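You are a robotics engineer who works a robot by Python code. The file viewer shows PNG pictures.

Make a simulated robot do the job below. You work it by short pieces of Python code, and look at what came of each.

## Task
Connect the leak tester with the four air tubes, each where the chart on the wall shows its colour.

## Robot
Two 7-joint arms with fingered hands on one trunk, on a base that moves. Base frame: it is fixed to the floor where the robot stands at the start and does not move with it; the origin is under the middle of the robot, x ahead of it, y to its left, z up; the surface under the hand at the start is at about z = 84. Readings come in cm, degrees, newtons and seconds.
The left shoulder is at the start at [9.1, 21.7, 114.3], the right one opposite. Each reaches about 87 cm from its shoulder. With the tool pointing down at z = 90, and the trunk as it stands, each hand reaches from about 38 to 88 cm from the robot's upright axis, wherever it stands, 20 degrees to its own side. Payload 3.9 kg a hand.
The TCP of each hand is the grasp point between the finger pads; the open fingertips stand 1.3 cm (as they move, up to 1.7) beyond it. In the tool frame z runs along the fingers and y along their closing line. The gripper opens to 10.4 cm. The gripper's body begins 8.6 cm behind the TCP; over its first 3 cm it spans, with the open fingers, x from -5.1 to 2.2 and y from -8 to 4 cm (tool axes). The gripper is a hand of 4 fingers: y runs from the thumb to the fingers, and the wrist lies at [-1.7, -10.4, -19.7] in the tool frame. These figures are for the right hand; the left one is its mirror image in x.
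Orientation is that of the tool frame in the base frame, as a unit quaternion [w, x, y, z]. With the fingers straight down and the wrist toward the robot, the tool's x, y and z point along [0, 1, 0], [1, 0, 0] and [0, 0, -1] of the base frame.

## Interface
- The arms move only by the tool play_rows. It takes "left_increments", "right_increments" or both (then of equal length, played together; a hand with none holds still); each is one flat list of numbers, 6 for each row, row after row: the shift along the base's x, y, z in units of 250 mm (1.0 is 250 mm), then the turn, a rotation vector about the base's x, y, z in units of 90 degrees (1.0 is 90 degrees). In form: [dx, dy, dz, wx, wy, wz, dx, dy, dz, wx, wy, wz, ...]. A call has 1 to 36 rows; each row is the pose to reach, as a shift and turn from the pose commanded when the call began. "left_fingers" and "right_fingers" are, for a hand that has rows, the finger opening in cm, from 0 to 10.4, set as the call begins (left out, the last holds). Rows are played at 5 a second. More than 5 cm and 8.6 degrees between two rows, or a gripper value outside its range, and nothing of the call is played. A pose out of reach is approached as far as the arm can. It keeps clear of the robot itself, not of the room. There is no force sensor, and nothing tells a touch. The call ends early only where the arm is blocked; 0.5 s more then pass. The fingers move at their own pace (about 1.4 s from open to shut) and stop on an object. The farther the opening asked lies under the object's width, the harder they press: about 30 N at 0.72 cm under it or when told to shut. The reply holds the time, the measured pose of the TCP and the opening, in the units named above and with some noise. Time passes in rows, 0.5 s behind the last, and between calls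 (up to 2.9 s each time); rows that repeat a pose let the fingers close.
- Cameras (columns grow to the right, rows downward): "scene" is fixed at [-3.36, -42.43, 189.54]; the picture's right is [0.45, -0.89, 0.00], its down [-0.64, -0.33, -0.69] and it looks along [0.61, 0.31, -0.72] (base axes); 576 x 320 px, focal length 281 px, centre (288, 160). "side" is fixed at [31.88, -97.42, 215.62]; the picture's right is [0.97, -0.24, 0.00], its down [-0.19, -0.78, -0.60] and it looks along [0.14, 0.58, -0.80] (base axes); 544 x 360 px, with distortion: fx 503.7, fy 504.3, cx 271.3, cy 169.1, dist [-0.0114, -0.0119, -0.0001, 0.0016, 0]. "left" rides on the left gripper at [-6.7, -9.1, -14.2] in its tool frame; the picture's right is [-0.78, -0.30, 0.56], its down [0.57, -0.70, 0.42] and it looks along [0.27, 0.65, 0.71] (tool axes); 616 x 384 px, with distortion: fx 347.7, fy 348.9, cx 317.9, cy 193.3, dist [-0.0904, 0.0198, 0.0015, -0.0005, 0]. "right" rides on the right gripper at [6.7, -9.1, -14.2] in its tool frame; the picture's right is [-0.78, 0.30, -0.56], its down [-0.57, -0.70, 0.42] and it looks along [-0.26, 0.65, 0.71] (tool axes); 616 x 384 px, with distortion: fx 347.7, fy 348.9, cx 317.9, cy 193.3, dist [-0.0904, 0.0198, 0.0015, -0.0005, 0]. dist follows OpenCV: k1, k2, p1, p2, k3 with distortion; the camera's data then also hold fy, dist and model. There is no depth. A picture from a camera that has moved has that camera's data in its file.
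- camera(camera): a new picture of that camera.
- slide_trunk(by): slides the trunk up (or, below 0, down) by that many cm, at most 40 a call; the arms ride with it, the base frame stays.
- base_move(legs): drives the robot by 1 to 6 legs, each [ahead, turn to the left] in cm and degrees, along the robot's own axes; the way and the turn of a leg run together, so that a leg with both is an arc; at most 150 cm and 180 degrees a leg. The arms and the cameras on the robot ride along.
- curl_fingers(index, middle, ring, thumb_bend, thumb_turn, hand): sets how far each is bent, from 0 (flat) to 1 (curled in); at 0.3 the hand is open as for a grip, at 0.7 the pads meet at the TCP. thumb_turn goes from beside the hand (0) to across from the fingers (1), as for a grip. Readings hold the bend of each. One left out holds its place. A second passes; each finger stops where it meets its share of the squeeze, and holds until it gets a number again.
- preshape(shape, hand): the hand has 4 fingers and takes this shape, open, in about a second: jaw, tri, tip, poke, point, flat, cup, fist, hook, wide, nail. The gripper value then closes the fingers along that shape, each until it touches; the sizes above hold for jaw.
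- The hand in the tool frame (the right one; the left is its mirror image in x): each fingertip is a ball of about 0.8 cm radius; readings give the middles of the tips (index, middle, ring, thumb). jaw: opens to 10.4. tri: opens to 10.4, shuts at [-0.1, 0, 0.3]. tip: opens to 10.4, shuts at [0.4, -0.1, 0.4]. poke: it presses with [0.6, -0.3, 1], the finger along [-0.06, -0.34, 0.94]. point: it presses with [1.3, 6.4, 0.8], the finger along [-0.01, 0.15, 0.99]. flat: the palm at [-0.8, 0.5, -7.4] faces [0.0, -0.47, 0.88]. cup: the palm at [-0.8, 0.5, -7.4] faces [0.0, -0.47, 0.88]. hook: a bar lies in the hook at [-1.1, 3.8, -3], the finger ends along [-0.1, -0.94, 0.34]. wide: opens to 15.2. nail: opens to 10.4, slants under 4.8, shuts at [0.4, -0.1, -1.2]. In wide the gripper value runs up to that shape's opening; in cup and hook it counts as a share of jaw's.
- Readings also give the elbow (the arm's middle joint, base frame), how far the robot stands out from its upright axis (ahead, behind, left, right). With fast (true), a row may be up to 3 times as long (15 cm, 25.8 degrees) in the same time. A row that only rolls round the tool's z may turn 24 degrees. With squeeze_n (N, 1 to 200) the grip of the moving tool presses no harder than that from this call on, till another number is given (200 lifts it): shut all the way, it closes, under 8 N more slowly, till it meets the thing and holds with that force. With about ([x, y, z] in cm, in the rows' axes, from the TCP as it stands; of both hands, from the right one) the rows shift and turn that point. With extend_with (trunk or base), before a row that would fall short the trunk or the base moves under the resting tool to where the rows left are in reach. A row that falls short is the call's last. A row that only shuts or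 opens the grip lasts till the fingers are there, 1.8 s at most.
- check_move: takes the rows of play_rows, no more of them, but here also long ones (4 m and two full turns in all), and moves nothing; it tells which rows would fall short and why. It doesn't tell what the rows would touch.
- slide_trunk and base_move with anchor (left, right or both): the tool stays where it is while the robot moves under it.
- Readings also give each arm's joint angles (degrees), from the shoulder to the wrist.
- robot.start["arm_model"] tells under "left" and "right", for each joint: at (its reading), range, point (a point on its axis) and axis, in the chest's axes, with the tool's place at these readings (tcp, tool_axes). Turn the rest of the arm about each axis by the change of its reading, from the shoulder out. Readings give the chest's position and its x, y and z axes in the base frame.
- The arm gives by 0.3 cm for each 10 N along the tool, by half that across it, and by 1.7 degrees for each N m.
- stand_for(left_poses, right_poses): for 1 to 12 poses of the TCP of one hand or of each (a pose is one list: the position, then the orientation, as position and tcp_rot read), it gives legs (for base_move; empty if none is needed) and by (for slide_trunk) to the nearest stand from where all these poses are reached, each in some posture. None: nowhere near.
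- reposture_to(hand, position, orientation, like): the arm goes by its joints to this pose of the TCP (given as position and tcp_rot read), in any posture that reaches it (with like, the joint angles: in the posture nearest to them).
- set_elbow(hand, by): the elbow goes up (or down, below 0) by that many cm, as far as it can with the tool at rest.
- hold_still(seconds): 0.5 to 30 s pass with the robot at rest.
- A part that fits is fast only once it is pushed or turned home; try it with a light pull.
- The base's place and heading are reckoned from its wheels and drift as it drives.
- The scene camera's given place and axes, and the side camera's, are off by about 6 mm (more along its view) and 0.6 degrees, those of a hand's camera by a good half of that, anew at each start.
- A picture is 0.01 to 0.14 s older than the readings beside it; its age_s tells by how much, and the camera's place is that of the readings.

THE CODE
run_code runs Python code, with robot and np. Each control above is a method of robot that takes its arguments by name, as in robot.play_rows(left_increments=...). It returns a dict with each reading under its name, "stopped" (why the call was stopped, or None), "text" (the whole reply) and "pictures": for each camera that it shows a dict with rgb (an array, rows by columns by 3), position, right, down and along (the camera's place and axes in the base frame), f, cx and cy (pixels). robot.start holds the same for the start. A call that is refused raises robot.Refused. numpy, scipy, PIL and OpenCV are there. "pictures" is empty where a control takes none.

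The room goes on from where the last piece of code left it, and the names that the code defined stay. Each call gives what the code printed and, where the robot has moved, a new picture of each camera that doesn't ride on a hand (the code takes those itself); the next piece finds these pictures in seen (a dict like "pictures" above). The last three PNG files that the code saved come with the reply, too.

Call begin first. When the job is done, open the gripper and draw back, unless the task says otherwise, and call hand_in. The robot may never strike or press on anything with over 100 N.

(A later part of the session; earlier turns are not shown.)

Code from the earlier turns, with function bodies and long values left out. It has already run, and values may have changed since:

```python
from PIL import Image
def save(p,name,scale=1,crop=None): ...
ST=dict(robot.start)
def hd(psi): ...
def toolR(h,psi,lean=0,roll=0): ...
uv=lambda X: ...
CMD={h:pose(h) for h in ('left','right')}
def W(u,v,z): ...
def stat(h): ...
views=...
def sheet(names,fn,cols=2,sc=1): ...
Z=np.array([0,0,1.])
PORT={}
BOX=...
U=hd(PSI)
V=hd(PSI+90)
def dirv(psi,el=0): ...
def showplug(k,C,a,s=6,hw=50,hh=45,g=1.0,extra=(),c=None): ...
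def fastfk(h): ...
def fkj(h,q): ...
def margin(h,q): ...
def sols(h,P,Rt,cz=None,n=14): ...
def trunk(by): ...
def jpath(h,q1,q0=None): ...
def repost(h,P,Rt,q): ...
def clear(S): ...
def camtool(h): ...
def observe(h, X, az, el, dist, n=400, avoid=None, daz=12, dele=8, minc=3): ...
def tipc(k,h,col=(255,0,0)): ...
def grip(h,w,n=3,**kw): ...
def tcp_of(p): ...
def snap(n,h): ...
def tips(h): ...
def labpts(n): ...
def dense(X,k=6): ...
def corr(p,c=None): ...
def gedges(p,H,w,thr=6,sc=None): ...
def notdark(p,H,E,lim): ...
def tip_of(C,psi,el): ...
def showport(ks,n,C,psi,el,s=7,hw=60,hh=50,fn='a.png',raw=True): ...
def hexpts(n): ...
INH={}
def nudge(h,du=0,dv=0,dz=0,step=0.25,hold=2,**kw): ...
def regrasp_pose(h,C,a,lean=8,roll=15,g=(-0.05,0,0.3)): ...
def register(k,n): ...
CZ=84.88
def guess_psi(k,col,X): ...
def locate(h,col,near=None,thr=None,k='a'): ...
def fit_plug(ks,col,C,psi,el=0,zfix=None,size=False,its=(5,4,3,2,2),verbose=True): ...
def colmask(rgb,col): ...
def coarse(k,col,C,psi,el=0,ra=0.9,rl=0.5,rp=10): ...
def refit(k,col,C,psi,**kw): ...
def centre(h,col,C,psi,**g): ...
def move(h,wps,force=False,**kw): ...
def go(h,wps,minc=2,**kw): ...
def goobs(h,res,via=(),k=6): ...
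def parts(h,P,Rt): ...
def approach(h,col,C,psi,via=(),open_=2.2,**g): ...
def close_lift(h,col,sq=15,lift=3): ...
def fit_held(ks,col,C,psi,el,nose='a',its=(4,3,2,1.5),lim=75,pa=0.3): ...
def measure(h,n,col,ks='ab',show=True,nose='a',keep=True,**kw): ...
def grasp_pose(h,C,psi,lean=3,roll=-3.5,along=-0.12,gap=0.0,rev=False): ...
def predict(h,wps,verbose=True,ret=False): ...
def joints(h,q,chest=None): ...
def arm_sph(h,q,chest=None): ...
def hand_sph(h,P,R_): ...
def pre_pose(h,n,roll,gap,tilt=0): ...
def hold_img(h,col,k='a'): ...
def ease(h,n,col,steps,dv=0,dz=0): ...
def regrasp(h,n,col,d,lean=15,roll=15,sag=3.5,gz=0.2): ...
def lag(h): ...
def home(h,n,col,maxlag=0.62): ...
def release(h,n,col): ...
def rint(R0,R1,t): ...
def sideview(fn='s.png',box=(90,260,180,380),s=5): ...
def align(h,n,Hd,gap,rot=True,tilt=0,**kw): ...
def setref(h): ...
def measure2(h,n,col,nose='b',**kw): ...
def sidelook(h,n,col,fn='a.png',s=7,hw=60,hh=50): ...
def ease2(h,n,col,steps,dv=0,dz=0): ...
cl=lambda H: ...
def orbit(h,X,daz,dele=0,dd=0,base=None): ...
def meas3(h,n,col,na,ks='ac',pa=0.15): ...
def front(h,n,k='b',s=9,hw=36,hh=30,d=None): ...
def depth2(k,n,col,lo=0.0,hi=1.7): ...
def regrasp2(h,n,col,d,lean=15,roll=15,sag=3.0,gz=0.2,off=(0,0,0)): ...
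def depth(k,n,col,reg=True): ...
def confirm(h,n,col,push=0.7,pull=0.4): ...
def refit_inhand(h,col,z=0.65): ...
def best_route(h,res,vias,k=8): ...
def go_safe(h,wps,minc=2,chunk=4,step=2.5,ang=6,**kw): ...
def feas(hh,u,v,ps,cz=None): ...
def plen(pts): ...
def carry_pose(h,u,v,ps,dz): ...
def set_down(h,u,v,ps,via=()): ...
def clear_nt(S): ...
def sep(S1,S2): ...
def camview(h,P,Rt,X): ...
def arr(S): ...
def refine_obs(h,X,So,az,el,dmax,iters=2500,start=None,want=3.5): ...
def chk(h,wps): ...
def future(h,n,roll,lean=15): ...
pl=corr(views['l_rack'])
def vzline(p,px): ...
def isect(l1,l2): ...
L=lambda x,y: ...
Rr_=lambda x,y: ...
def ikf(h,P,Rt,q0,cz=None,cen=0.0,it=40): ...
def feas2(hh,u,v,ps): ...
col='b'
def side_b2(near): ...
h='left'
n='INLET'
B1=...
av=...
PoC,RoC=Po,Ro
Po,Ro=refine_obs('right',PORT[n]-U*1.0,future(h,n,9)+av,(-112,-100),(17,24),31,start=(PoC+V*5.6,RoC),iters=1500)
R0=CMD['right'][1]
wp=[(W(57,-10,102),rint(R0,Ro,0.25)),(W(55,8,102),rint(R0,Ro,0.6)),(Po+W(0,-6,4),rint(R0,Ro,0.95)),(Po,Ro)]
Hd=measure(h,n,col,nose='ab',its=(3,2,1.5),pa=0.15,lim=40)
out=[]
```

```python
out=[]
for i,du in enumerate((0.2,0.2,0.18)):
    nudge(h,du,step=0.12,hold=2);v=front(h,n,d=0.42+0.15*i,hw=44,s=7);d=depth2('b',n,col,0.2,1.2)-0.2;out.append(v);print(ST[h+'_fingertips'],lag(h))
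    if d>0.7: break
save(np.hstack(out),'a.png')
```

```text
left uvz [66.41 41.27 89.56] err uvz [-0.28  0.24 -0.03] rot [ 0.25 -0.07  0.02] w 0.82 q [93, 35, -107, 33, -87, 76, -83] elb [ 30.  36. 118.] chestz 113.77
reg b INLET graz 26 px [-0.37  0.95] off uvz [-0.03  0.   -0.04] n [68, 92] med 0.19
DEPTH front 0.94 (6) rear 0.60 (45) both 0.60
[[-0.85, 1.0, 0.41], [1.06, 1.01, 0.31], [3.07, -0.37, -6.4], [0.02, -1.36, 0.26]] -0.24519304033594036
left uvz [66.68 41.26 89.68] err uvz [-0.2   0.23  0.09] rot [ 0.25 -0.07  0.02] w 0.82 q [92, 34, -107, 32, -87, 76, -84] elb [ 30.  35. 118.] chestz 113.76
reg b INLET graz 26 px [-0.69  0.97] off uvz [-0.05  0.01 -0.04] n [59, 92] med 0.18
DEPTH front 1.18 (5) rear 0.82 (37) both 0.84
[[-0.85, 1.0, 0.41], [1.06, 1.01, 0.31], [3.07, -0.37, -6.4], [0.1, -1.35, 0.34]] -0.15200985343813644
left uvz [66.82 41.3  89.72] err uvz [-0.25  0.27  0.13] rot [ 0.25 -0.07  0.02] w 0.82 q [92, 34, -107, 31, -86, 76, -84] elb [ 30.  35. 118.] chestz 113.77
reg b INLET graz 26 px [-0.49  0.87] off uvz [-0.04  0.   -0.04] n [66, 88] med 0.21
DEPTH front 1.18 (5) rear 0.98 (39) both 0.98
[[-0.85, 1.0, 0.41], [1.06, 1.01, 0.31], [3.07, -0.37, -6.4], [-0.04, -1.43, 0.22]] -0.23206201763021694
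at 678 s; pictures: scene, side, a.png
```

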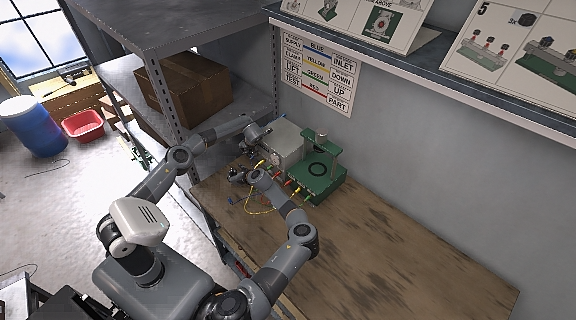

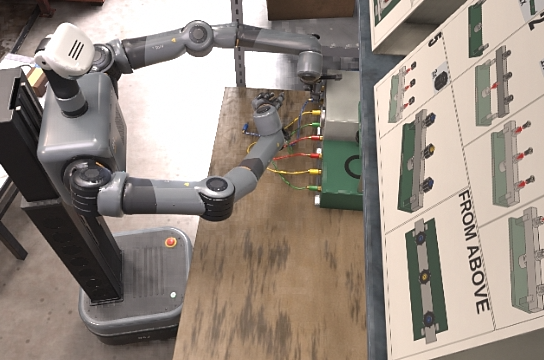

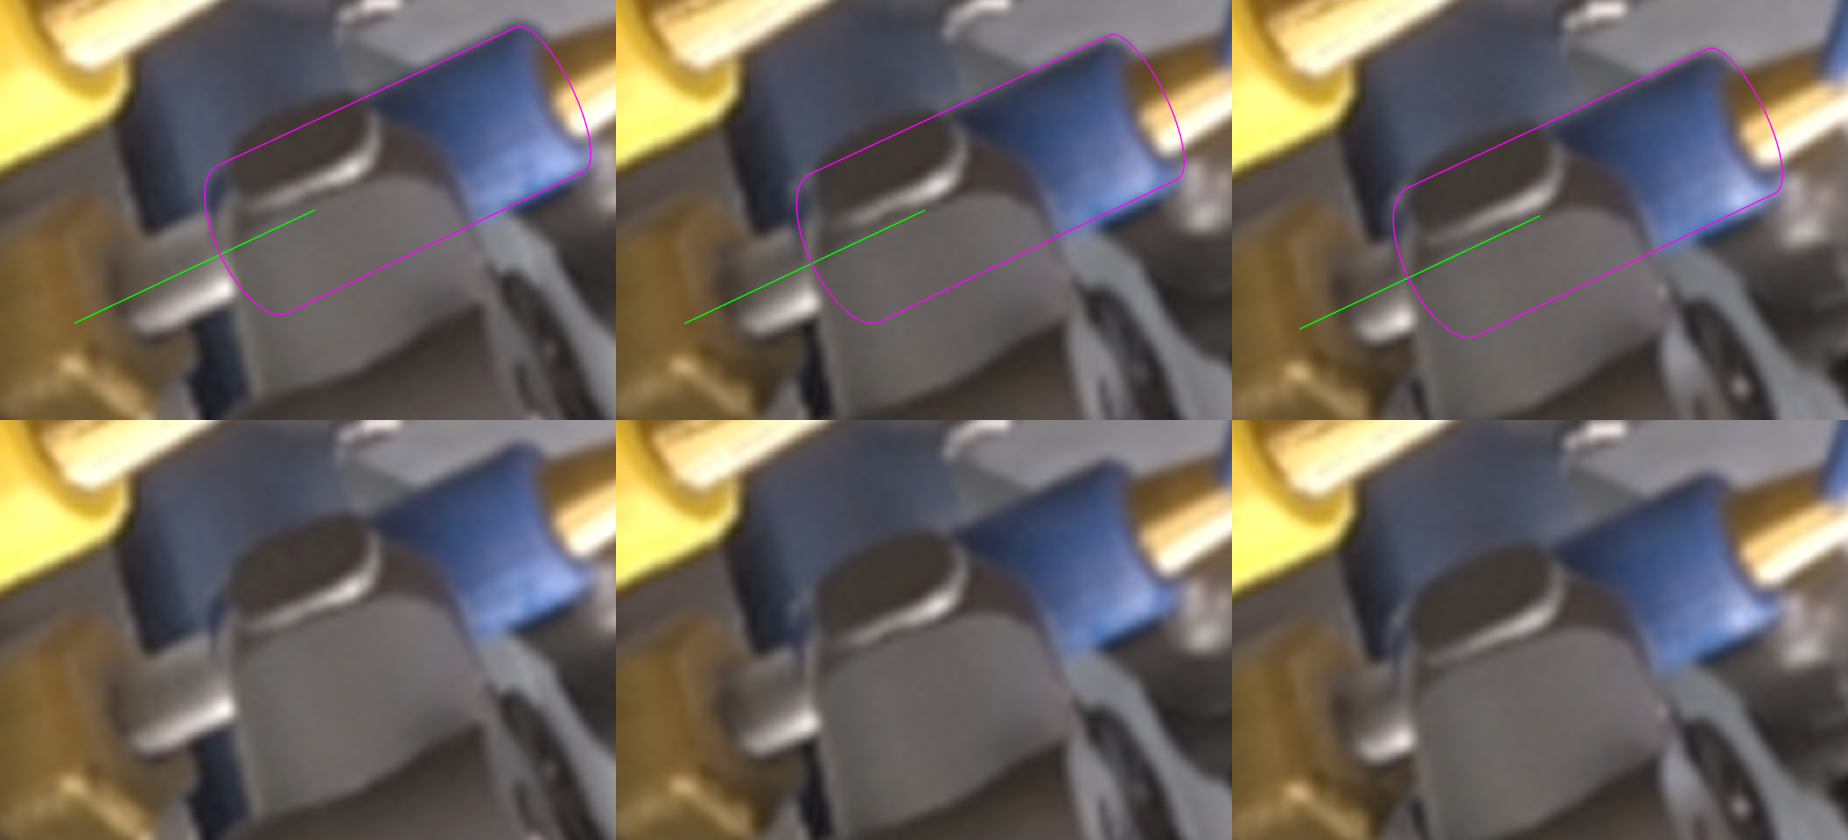

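```python
regrasp2(h,n,col,0.75,lean=14,roll=9,off=(-0.17,0.26,0.03))
```

```text
q [  94.   42. -109.   49.  -92.   65.  -68.] e 0.00 arm (3.8, 'tester', [61.0, 36.0, 104.0]) upper hand (2.0, 'sup', [66.0, 45.0, 96.0])
left clear (1.1, 'sup', [67.0, 45.0, 92.0]) other arm 4.0 ikerr 0.01 q [  95.   44. -109.   52.  -92.   65.  -66.]
left uvz [66.85 41.37 89.65] err uvz [-0.12  0.34  0.06] rot [ 0.25 -0.07  0.02] w 2.22 q [92, 34, -107, 30, -86, 76, -84] elb [ 30.  35. 118.] chestz 113.76
[[-0.78, 1.86, 0.47], [1.13, 1.85, 0.44], [3.0, -0.71, -5.5], [-0.08, -2.01, 0.27]] [0.61, 0.61, 0.95, 0.61, 1.0]
left clear (1.2, 'sup', [67.0, 45.0, 92.0]) other arm 3.9 ikerr 0.01 q [  95.   44. -109.   52.  -92.   65.  -66.]
left uvz [66.65 40.95 89.17] err uvz [-0.15  0.15  0.07] rot [0.18 0.04 0.26] w 2.22 q [95, 44, -109, 52, -93, 65, -66] elb [ 28.  39. 120.] chestz 113.76
reg b INLET graz 26 px [-0.15  0.81] off uvz [-0.02 -0.   -0.04] n [53, 96] med 0.25
DEPTH front 1.30 (12) rear 1.00 (31) both 1.00
at 682 s; pictures: scene, side, a.png, h.png
```

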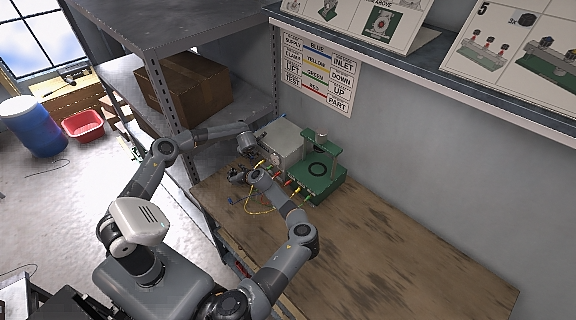

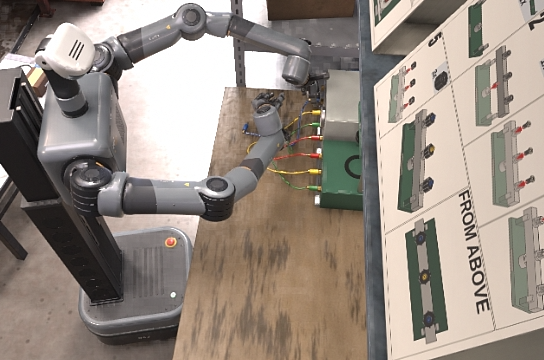

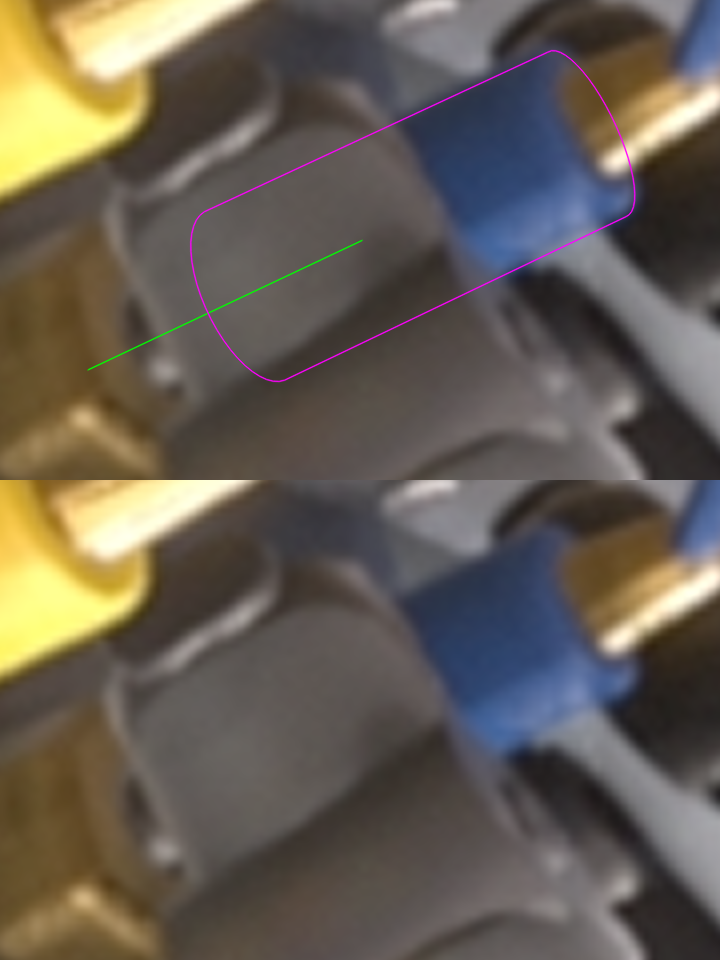

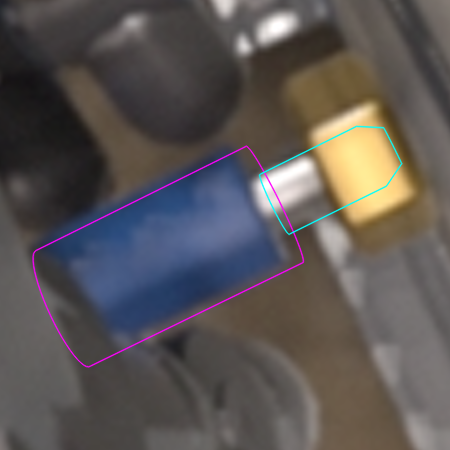

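```python
def depth(k,n,col,reg=True):
    if reg: register(k,n)
    return depth2(k,n,col,0.5,2.0)-0.2 if col=='b' else depth2(k,n,col,0.0,1.8)
nudge(h,-0.1,0.05,0,quiet=True)
d=home(h,n,col,maxlag=0.72)
if d>1.3: print(confirm(h,n,col))
```

```text
left uvz [66.64 41.1  89.18] err uvz [-0.06  0.26  0.08] rot [0.17 0.05 0.37] w 0.57 q [95, 45, -109, 52, -93, 65, -66] elb [ 27.  39. 121.] chestz 113.76
[[-0.77, 0.99, 0.35], [1.02, 0.89, 0.23], [2.99, -0.78, -6.11], [0.05, -1.4, 0.19]] [0.68, 0.7, 1.0, 0.65, 1.0]
reg b INLET graz 26 px [-0.13  0.98] off uvz [-0.02 -0.01 -0.05] n [73, 102] med 0.23
DEPTH front 0.86 (12) rear 1.02 (33) both 1.00
push 0.35 lag 0.32 depth 0.80 0.57
reg b INLET graz 26 px [-4.04 -0.65] off uvz [-0.15  0.1   0.11] n [62, 91] med 0.28
DEPTH front 0.92 (14) rear 1.08 (31) both 1.08
push 0.70 lag 0.52 depth 0.88 0.57
reg b INLET graz 26 px [-4.03 -0.62] off uvz [-0.15  0.1   0.1 ] n [57, 89] med 0.27
DEPTH front 1.30 (15) rear 1.48 (33) both 1.48
push 1.05 lag 0.53 depth 1.28 0.57
reg b INLET graz 26 px [-4.53 -0.81] off uvz [-0.16  0.12  0.12] n [51, 96] med 0.25
DEPTH front 1.42 (14) rear 1.58 (30) both 1.58
push 1.25 lag 0.54 depth 1.38 0.57
reg b INLET graz 26 px [ 0.06 -1.79] off uvz [0.04 0.01 0.09] n [46, 91] med 0.27
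DEPTH front 1.50 (17) rear 1.68 (29) both 1.66
PULL lag 0.04 depth 1.46
reg b INLET graz 26 px [-1.77  0.2 ] off uvz [-0.07  0.04  0.02] n [57, 89] med 0.22
DEPTH front 1.44 (13) rear 1.64 (32) both 1.64
push lag 0.55
reg b INLET graz 26 px [-1.55 -0.51] off uvz [-0.05  0.04  0.05] n [46, 91] med 0.25
DEPTH front 1.52 (19) rear 1.72 (29) both 1.68
pull lag 0.33
(np.float64(1.440000000000001), np.float64(1.480000000000001))
at 695 s; pictures: scene, side, a.png
```

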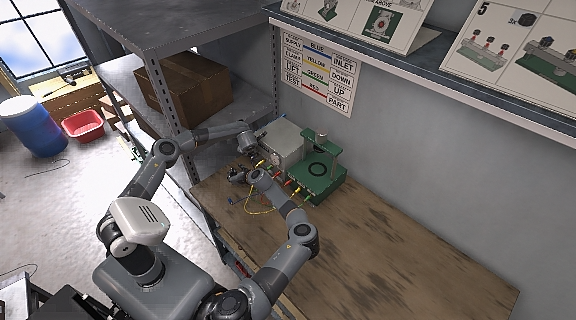

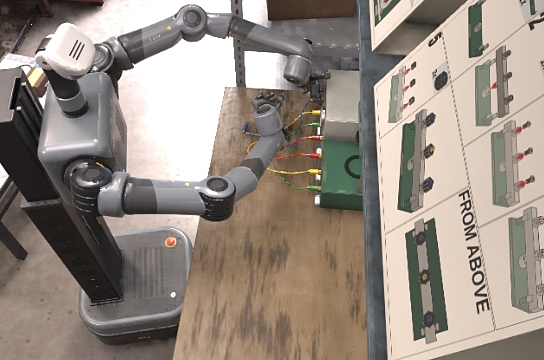

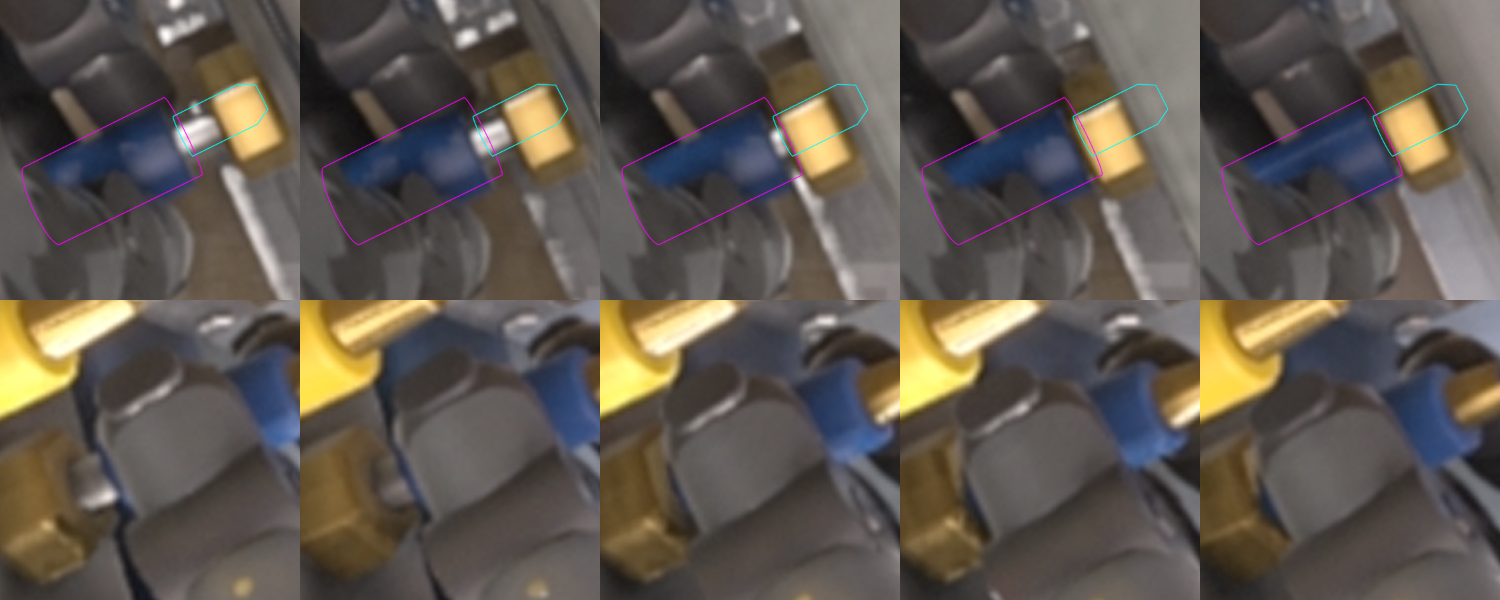

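```python
grip(h,2.4,3)
go(h,[(CMD[h][0]+W(-0.5,0,3.5),CMD[h][1]),(CMD[h][0]+W(-0.8,-0.5,6.5),CMD[h][1])],minc=0.3,step=1)
save(front(h,n,d=1.44,hw=50,hh=32,s=7),'a.png');depth('b',n,col,False)
R0=CMD['right'][1];Rn=toolR('right',25,8,10)
go('right',[(CMD['right'][0]+W(-0.5,-7,4),R0),(W(55,6,102),rint(R0,Rn,0.4)),(W(58,-14,102),rint(R0,Rn,0.8)),(W(60,-26,102),Rn)])
sideview(box=(70,240,180,380));B1=side_b2(B1)
```

```text
left uvz [67.02 41.19 89.2 ] err uvz [-0.21  0.35  0.1 ] rot [ 0.21 -0.1   0.14] w 2.47 q [94, 44, -109, 51, -93, 65, -67] elb [ 28.  39. 120.] chestz 113.73
[[-0.86, 1.94, 0.39], [1.13, 1.92, 0.44], [3.04, -0.75, -5.39], [-0.13, -2.11, 0.26]] [0.61, 0.61, 0.95, 0.61, 1.0]
left clear (1.2, 'tester', [67.0, 41.0, 91.0]) other arm 5.3 ikerr 0.0 q [ 101.   48. -108.   56.  -91.   70.  -68.]
left uvz [66.2  40.64 95.58] err uvz [-0.23  0.29 -0.02] rot [ 0.21 -0.1   0.14] w 2.47 q [100, 48, -108, 56, -92, 70, -68] elb [ 26.  40. 124.] chestz 114.27
reg b INLET graz 26 px [ 0.53 -0.12] off uvz [ 0.02 -0.01 -0.  ] n [59, 103] med 0.21
DEPTH front 1.46 (61) rear 1.72 (42) both 1.46
right clear (7.2, 'table', [50.0, 32.0, 93.0]) other arm 8.7 ikerr 0.0 q [102. 104. -98. 105. -98.  77. -95.]
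right uvz [ 60.13 -25.85 101.94] err uvz [ 0.13  0.15 -0.06] rot [-0.02 -0.4  -0.07] w 2.12 q [99, 104, -95, 105, -98, 77, -94] elb [ 25. -44. 125.] chestz 114.1
b2 [42.43 32.   84.88]
at 703 s; pictures: scene, side, a.png, s.png
```

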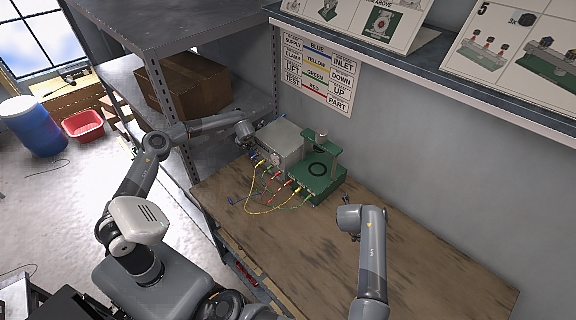

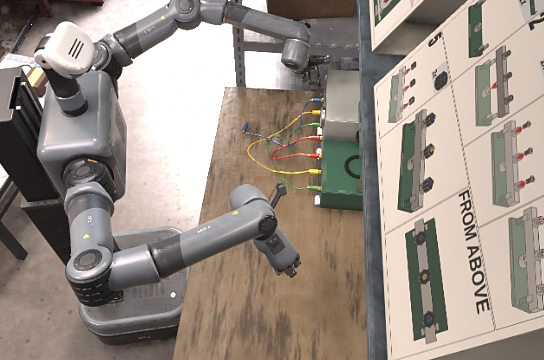

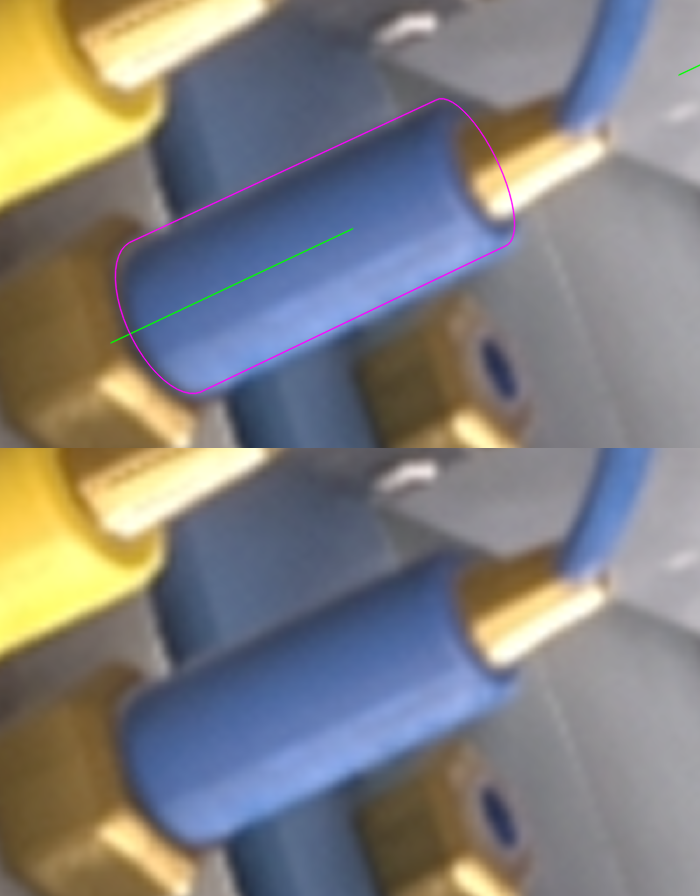

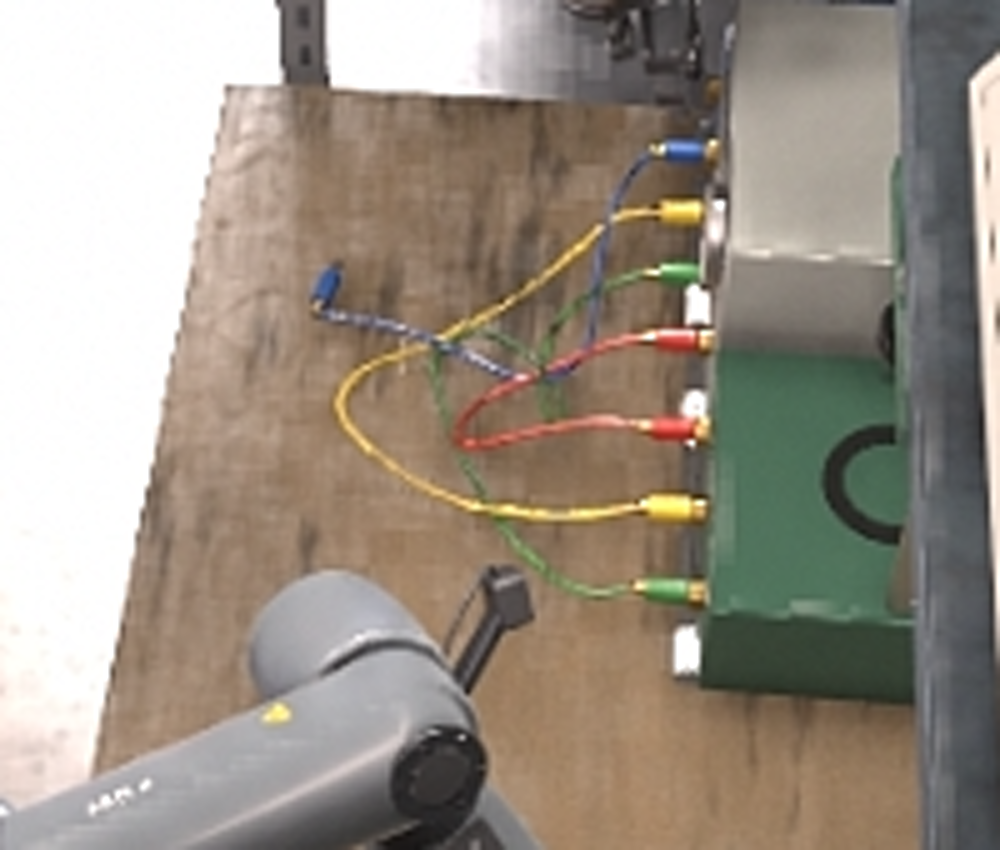

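```python
B1=W(43.3,30.7,CZ);Pg,Rg=grasp_pose(h,B1,55,lean=2,roll=-3,gap=-0.1);R0=CMD[h][1]
wp=[(W(63,31,98),R0),(W(54,25,98),rint(R0,Rg,0.4)),(W(46,25,95),rint(R0,Rg,0.85)),(Pg+Z*5.5-hd(55)*3.5,Rg)]
c,mo,e=predict(h,wp+[(Pg+Z*0.5,Rg)]);print(sols(h,Pg,Rg))
if c>=1.2 and e<0.3:
    go_safe(h,wp,minc=1.2,chunk=4,fingers=2.2);robot.hold_still(seconds=0.5)
    B1,q1=locate(h,'b',near=B1);save(showplug('a',B1,hd(q1),6,50,50,0.9),'g.png');save(views['a']['rgb'],'a.png')
    Pg,Rg=grasp_pose(h,B1,q1,lean=2,roll=-3,gap=-0.1);parts(h,Pg,Rg)
```

```text
left clear (2.6, 'tester', [65.0, 38.0, 97.0]) other arm 26.8 ikerr 0.0 q [  94.   46. -113.   74.  -63.  100.    6.]
{'F': (16, [95, 46, -114, 74, -62, 99, 6], 6.3), 'N': (14, [92, 49, -101, 94, 117, -101, -152], 6.7)}
left arm (7.2, 'post', [35.0, 38.0, 126.0]) elb [ 26.  39. 126.]
left arm (9.8, 'post', [27.0, 37.0, 128.0]) elb [ 27.  37. 128.]
left arm (10.4, 'post', [27.0, 35.0, 128.0]) elb [ 27.  35. 128.]
left arm (9.3, 'rackfront', [28.0, 37.0, 126.0]) elb [ 28.  37. 126.]
left arm (7.3, 'rackfront', [35.0, 38.0, 120.0]) elb [ 26.  40. 124.]
left uvz [41.89 27.78 90.95] err uvz [-0.38  0.3   0.11] rot [ 0.26  0.34 -0.12] w 2.04 q [100, 48, -112, 80, -59, 103, 11] elb [ 26.  40. 124.] chestz 114.06
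a b [409.36 280.42] 889 [43.64 29.96 84.88]
b uvz [43.66 29.99 84.88] psi 58.6 el 0.0 n [66] med 0.14
q [  94.   45. -114.   72.  -60.  100.    9.] e 0.01 arm (6.5, 'rackfront', [36.0, 39.0, 117.0]) upper hand (6.0, 'table', [40.0, 28.0, 92.0])
at 710 s; pictures: scene, side, g.png, a.png
```

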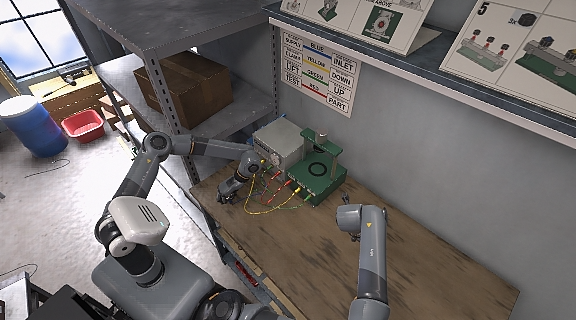

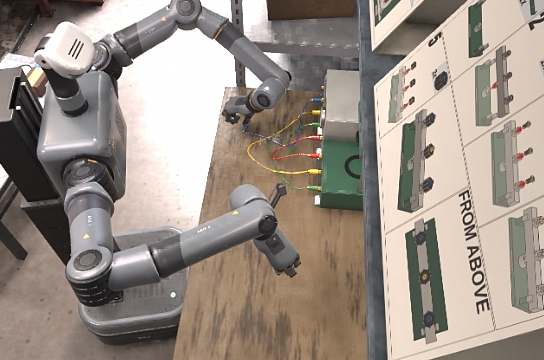

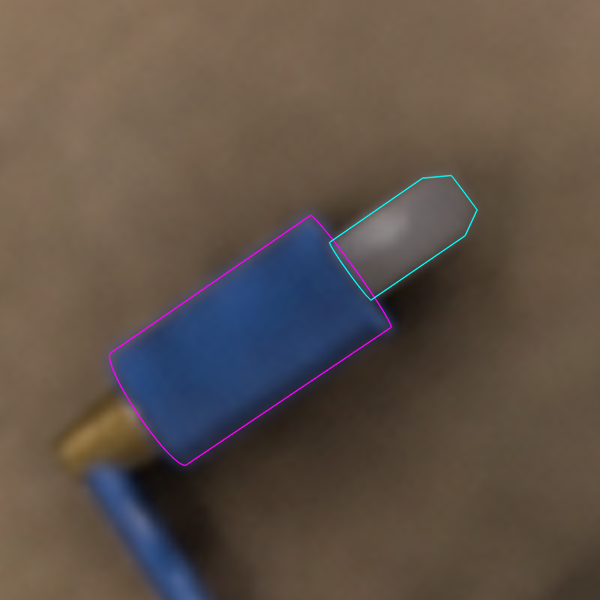

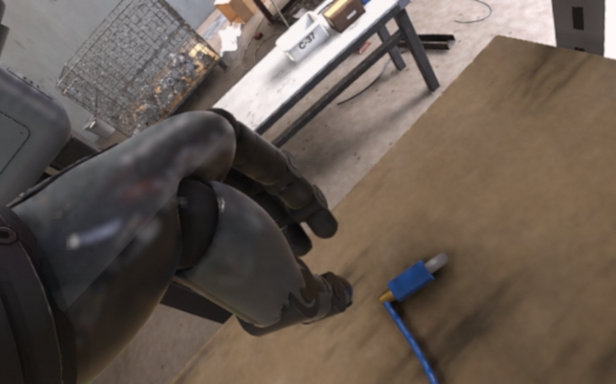

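```python
B1,q1=approach(h,'b',B1,q1,lean=2,roll=-3,gap=-0.1,along=-0.06,open_=2.2)
```

```text
left clear (3.2, 'table', [43.0, 27.0, 89.0]) other arm 34.9 ikerr 0.0 q [  96.   45. -112.   75.  -58.  101.   13.]
left uvz [42.86 27.56 87.6 ] err uvz [-0.11  0.22  0.06] rot [0.18 0.09 0.05] w 2.04 q [96, 45, -112, 76, -59, 101, 13] elb [ 27.  39. 121.] chestz 114.05
b uvz [43.56 30.03 84.88] psi 58.8 el -0.0 n [73] med 0.14
left uvz [43.31 30.07 85.38] err uvz [-0.18  0.23  0.04] rot [ 0.18  0.09 -0.15] w 2.03 q [94, 46, -113, 73, -61, 100, 9] elb [ 27.  40. 120.] chestz 114.06
in tool (array([-0.04, -0.2 ,  0.54]), array([-1.  ,  0.  ,  0.04])) tips z [85.14 85.08 84.97] [[-0.81, 1.86, 0.42], [1.17, 1.89, 0.41], [3.04, -0.75, -5.39], [-0.04, -1.96, 0.36]]
at 714 s; pictures: scene, side, g.png
```

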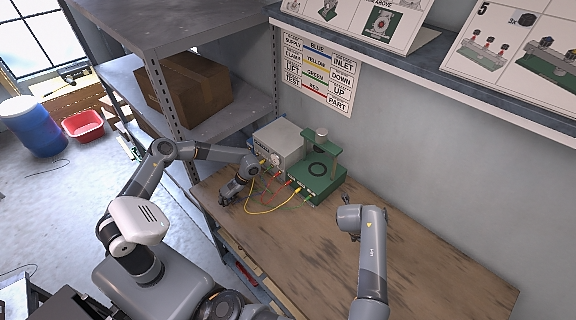

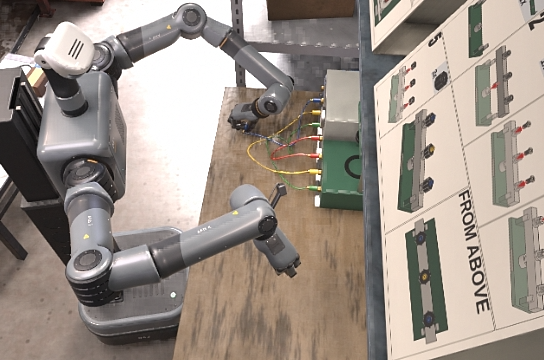

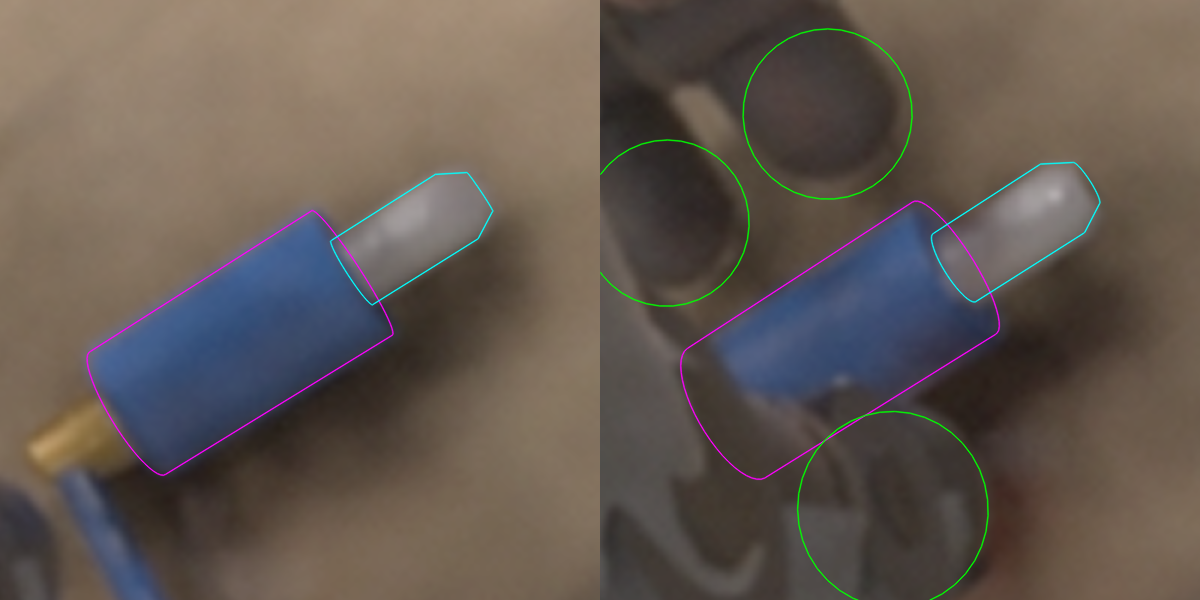

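```python
import inspect
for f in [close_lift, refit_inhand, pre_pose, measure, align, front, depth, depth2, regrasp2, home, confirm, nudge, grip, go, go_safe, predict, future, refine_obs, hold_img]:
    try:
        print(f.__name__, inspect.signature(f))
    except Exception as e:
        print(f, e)
print(h,col,n)
stat() if callable(stat) else None
```

```text
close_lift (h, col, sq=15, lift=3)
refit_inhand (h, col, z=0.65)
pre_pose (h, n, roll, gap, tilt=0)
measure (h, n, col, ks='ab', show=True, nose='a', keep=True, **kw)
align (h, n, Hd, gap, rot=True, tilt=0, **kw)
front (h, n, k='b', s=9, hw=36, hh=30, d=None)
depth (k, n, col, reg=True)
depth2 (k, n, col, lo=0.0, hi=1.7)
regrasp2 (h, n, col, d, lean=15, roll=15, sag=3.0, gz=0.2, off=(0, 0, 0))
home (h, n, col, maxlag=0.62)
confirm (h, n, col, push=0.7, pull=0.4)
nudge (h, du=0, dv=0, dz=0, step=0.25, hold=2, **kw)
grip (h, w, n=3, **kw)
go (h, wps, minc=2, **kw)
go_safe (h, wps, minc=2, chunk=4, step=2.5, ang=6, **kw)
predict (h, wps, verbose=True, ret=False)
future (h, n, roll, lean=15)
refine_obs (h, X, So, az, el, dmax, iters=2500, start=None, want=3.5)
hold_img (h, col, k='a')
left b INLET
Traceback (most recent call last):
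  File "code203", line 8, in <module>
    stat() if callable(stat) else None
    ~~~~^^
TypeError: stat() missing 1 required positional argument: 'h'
at 714 s; pictures: none, as the robot has not moved
```

```python
n='SUPPLY'
print(stat('left'))
print(INH[h][0])
dd=hd(q1)*0.12
print(dd, uv(dd))
d_=uv(dd)
nudge(h,d_[0],d_[1],-0.08)
INH[h]=(np.array([0.05,-0.1,0.64]),INH[h][1])
close_lift(h,'b',sq=10,lift=2.5)
print(stat('left'))
```

```text
left uvz [43.31 30.07 85.38] err uvz [-0.18  0.23  0.04] rot [ 0.18  0.09 -0.15] w 2.03 q [94, 46, -113, 73, -61, 100, 9] elb [ 27.  40. 120.] chestz 114.06
None
[-0.04 -0.2   0.54]
[0.06 0.1  0.  ] [0.03 0.12 0.  ]
left uvz [43.31 30.27 85.33] err uvz [-0.21  0.31  0.07] rot [ 0.1   0.01 -0.25] w 2.42 q [94, 46, -113, 73, -61, 100, 9] elb [ 27.  40. 120.] chestz 114.05
left uvz [43.27 30.25 85.42] err uvz [-0.24  0.29  0.16] rot [ 0.09  0.17 -0.14] w 0.44 q [94, 46, -113, 73, -61, 100, 9] elb [ 27.  40. 120.] chestz 114.06
[[-0.72, 1.01, 0.42], [1.06, 1.03, 0.4], [3.05, -0.51, -6.37], [0.05, -1.4, 0.34]] [0.68, 0.68, 1.0, 0.67, 1.0]
left uvz [43.28 30.25 85.87] err uvz [-0.23  0.3   0.11] rot [ 0.09  0.17 -0.14] w 0.42 q [94, 46, -113, 73, -61, 100, 9] elb [ 27.  40. 120.] chestz 114.05
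[[-0.72, 1.01, 0.42], [1.06, 1.03, 0.4], [3.05, -0.51, -6.37], [0.05, -1.4, 0.34]]
left uvz [43.47 30.29 87.78] err uvz [-0.04  0.33  0.02] rot [ 0.09  0.17 -0.14] w 0.42 q [96, 47, -112, 74, -60, 102, 9] elb [ 27.  40. 121.] chestz 114.05
[[-0.72, 1.01, 0.42], [1.06, 1.03, 0.4], [3.05, -0.51, -6.37], [0.05, -1.4, 0.34]]
left uvz [43.47 30.29 87.78] err uvz [-0.04  0.33  0.02] rot [ 0.09  0.17 -0.14] w 0.42 q [96, 47, -112, 74, -60, 102, 9] elb [ 27.  40. 121.] chestz 114.05
None
at 721 s; pictures: scene, side, h.png
```

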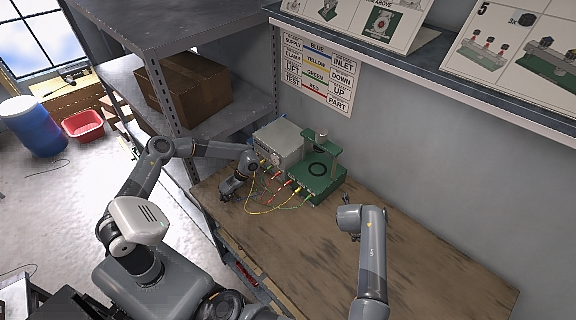

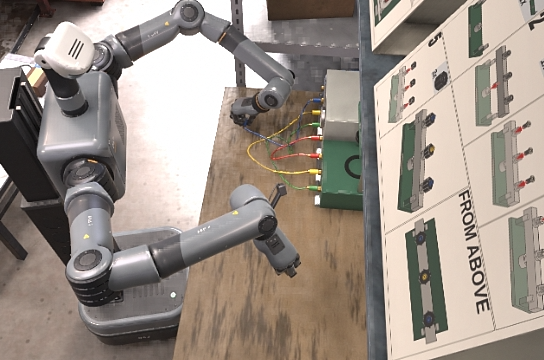

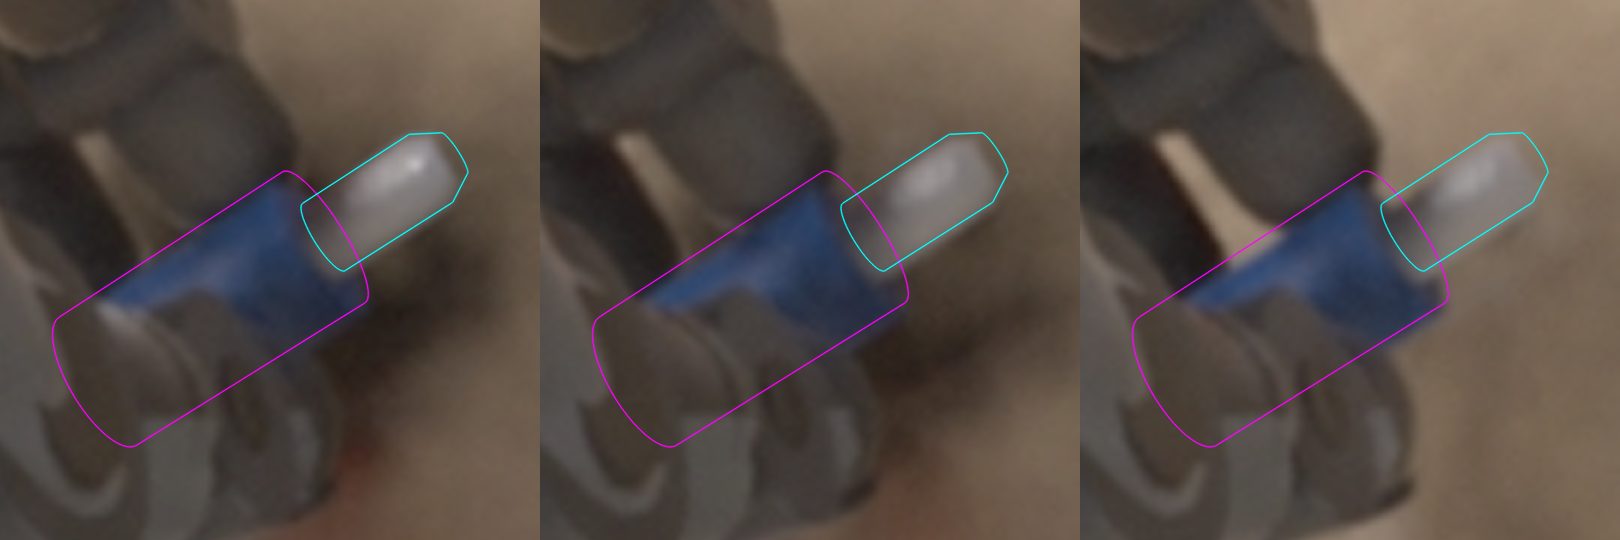

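```python
old=INH[h]
ih=refit_inhand(h,'b',0.68)
print(old, ih, INH[h])
```

```text
b uvz [43.64 29.98 87.27] psi 59.0 el 0.0 n [39] med 0.24
(array([ 0.19, -0.18,  0.67]), array([-1.  ,  0.01,  0.04]))
(array([ 0.05, -0.1 ,  0.64]), array([-1.  ,  0.  ,  0.04])) (array([ 0.19, -0.18,  0.67]), array([-1.  ,  0.01,  0.04])) (array([ 0.05, -0.1 ,  0.64]), array([-1.  ,  0.  ,  0.04]))
at 721 s; pictures: none, as the robot has not moved
```

```python
INH[h]=ih
for roll in (-3,-1,1):
  for gap in (5,3.5,2.4,0,-0.8):
    Pp,Rp=pre_pose(h,n,roll,gap,3 if gap>1 else 0)
    print(roll,gap,np.round(uv(Pp),2), end=' ')
    try:
        r=predict(h,[(W(55,33,93),rint(CMD[h][1],Rp,0.7)),(W(61,40,93),Rp),(Pp,Rp)],verbose=False)
        print(r)
    except Exception as e: print('E',e)
print(CMD[h])
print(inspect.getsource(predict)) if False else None
```

```text
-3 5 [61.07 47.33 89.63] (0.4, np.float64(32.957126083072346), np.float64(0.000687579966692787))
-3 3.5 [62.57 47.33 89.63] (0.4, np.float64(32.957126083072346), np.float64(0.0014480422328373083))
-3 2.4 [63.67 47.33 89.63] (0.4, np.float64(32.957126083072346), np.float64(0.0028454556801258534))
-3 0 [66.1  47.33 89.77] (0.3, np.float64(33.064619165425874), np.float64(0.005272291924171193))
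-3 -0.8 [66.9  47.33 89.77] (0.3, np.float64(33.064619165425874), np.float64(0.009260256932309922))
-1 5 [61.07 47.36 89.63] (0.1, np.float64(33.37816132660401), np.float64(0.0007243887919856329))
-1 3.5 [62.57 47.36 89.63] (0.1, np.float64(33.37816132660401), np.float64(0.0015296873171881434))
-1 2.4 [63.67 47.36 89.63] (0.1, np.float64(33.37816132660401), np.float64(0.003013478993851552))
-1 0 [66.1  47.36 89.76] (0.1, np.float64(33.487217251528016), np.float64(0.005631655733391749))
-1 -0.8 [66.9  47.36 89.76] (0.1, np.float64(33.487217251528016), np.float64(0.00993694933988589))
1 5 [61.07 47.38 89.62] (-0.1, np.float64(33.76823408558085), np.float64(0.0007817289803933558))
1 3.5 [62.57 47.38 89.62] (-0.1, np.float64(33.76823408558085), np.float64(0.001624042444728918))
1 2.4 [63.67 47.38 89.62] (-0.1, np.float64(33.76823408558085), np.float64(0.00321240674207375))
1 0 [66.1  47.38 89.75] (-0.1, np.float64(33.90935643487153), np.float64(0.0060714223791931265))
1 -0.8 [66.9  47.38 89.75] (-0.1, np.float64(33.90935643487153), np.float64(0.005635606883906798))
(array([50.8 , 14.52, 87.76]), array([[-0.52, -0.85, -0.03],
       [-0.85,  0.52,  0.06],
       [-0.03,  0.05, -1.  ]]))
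at 721 s; pictures: none, as the robot has not moved
```

```python
for roll in (-8,-5,-3):
    Pp,Rp=pre_pose(h,n,roll,3.5,3)
    Pp2,Rp2=pre_pose(h,n,roll,-0.8,0)
    print('roll',roll)
    r=predict(h,[(W(55,33,93),rint(CMD[h][1],Rp,0.7)),(W(61,40,93),Rp),(Pp+W(0,-3,1.5),Rp),(Pp,Rp),(Pp2,Rp2)],verbose=True)
    print(r)
print(BOX)
```

```text
roll -8
left clear (0.3, 'tester', [73.0, 36.0, 103.0]) other arm 32.0 ikerr 0.0 q [  91.   27. -115.   21.  -95.   76.  -87.]
(0.3, np.float64(31.965438316905917), np.float64(0.0033008529847283414))
roll -5
left clear (0.5, 'beam', [64.0, 50.0, 97.0]) other arm 32.5 ikerr 0.0 q [  91.   27. -114.   20.  -93.   76.  -89.]
(0.5, np.float64(32.54965938087631), np.float64(0.004162320834971664))
roll -3
left clear (0.3, 'beam', [64.0, 50.0, 97.0]) other arm 33.0 ikerr 0.01 q [  90.   28. -113.   19.  -92.   76.  -91.]
(0.3, np.float64(32.957126083072346), np.float64(0.0051141816790147504))
{'tester': ((69.65, 21.3, 84), (90, 44, 101)), 'gauge': ((68.7, 23.1, 93.3), (71, 29.6, 99.8)), 'fix': ((69.65, 0.5, 84), (90, 20.5, 93.0)), 'bridge': ((78.3, -0.5, 84), (85, 21, 118)), 'sup': ((69.65, 44, 84), (78, 50, 96)), 'wall': ((91, -100, 0), (120, 100, 250)), 'shelf': ((68, -100, 150), (95, 50, 200)), 'table': ((33, -70, 0), (95, 49.3, 84.2)), 'post': ((36.5, 50.3, 0), (43, 56, 200)), 'beam': ((37, 52.2, 98), (95, 140, 103.6)), 'rackup': ((37, 54, 103), (95, 140, 200)), 'racklow': ((37, 57, 0), (95, 140, 100)), 'rackfront': ((36.5, 50.3, 0), (40, 140, 200))}
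at 721 s; pictures: none, as the robot has not moved
```

```python
roll=-3
Pp,Rp=pre_pose(h,n,roll,3.5,3)
Pp=Pp-W(-0.15,0.3,0)
R0=CMD[h][1]
wps=[(W(46,30.5,91),rint(R0,Rp,0.15)),(W(55,33,93),rint(R0,Rp,0.7)),(W(61,40,93),Rp)]
print(predict(h,wps))
go_safe(h,wps,minc=1.5,chunk=6,step=2.0,ang=5)
stat(h)
hold_img(h,'b')
```

```text
left clear (4.1, 'table', [45.0, 30.0, 90.0]) other arm 32.9 ikerr 0.0 q [ 104.   44. -115.   62.  -95.   80.  -65.]
(4.1, np.float64(32.94957794590426), np.float64(0.0006553843512250592))
left arm (8.9, 'rackfront', [28.0, 37.0, 124.0]) elb [ 28.  37. 124.]
left arm (9.8, 'rackfront', [28.0, 36.0, 125.0]) elb [ 28.  36. 125.]
left arm (7.3, 'post', [38.0, 38.0, 123.0]) elb [ 27.  38. 125.]
left uvz [60.94 40.29 93.11] err uvz [-0.06  0.29  0.11] rot [0.22 0.25 0.28] w 0.42 q [104, 45, -116, 62, -95, 80, -65] elb [ 27.  38. 125.] chestz 113.98
left uvz [60.94 40.29 93.11] err uvz [-0.06  0.29  0.11] rot [0.22 0.25 0.28] w 0.42 q [104, 45, -116, 62, -95, 80, -65] elb [ 27.  38. 125.] chestz 113.98
at 725 s; pictures: scene, side
```

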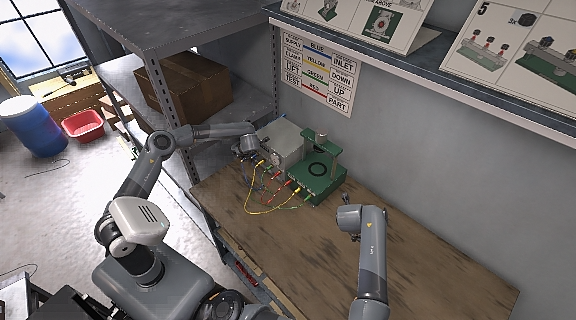

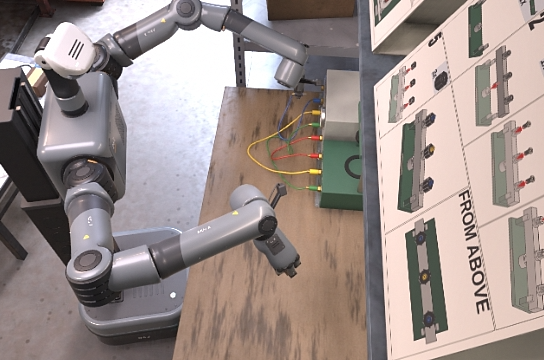

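```python
r=hold_img(h,'b')
print(type(r))
try:
    sheet([r],'h.png') if not isinstance(r,str) else None
except Exception as e:
    print(e)
Po_in,Ro_in=Po,Ro
res=refine_obs('right',PORT[n]-U*1.0,future(h,n,roll)+av,(-112,-100),(17,24),33,start=(Po+V*5,Ro),iters=1500)
print(res)
```

```text
<class 'numpy.ndarray'>
unhashable type: 'numpy.ndarray'
cost 2.14 [53. 40. 93.] (4.0, np.float64(3.6), array([ 72., 300.]), -111, 17, 27, array([ 79.,  17., -86.,  59., -42.,  26.,  -9.]))
(array([63.12, 21.47, 92.65]), array([[ 0.51, -0.55,  0.66],
       [-0.55,  0.38,  0.74],
       [-0.66, -0.74, -0.11]]))
at 725 s; pictures: none, as the robot has not moved
```

```python
Po,Ro=res
go(h,[(Pp+W(0,-3,1.5),Rp)],minc=0.2,step=1.0,ang=3); stat(h)
go(h,[(Pp+W(0,-1.2,0.2),Rp)],minc=0.2,step=0.6,ang=3); stat(h)
pl=snap('left')
from PIL import Image
Image.fromarray(pl['rgb']).resize((1232,768)).save('l.png')
```

```text
left clear (3.1, 'tester', [68.0, 34.0, 105.0]) other arm 42.2 ikerr 0.0 q [ 100.   43. -115.   53.  -95.   76.  -71.]
left uvz [62.62 44.37 91.2 ] err uvz [-0.1   0.34  0.07] rot [0.21 0.25 0.41] w 0.42 q [100, 43, -115, 53, -96, 77, -71] elb [ 28.  38. 123.] chestz 113.98
left uvz [62.62 44.37 91.2 ] err uvz [-0.1   0.34  0.07] rot [0.21 0.25 0.41] w 0.42 q [100, 43, -115, 53, -96, 77, -71] elb [ 28.  38. 123.] chestz 113.98
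left clear (1.7, 'beam', [59.0, 48.0, 97.0]) other arm 44.3 ikerr 0.0 q [  98.   43. -115.   51.  -96.   74.  -73.]
left uvz [62.55 46.09 89.89] err uvz [-0.17  0.25  0.06] rot [0.21 0.25 0.41] w 0.42 q [98, 44, -116, 52, -96, 75, -72] elb [ 28.  39. 122.] chestz 113.98
left uvz [62.55 46.09 89.89] err uvz [-0.17  0.25  0.06] rot [0.21 0.25 0.41] w 0.42 q [98, 44, -116, 52, -96, 75, -72] elb [ 28.  39. 122.] chestz 113.98
Traceback (most recent call last):
  File "code210", line 4, in <module>
    pl=snap('left')
TypeError: snap() missing 1 required positional argument: 'h'
at 728 s; pictures: scene, side
```

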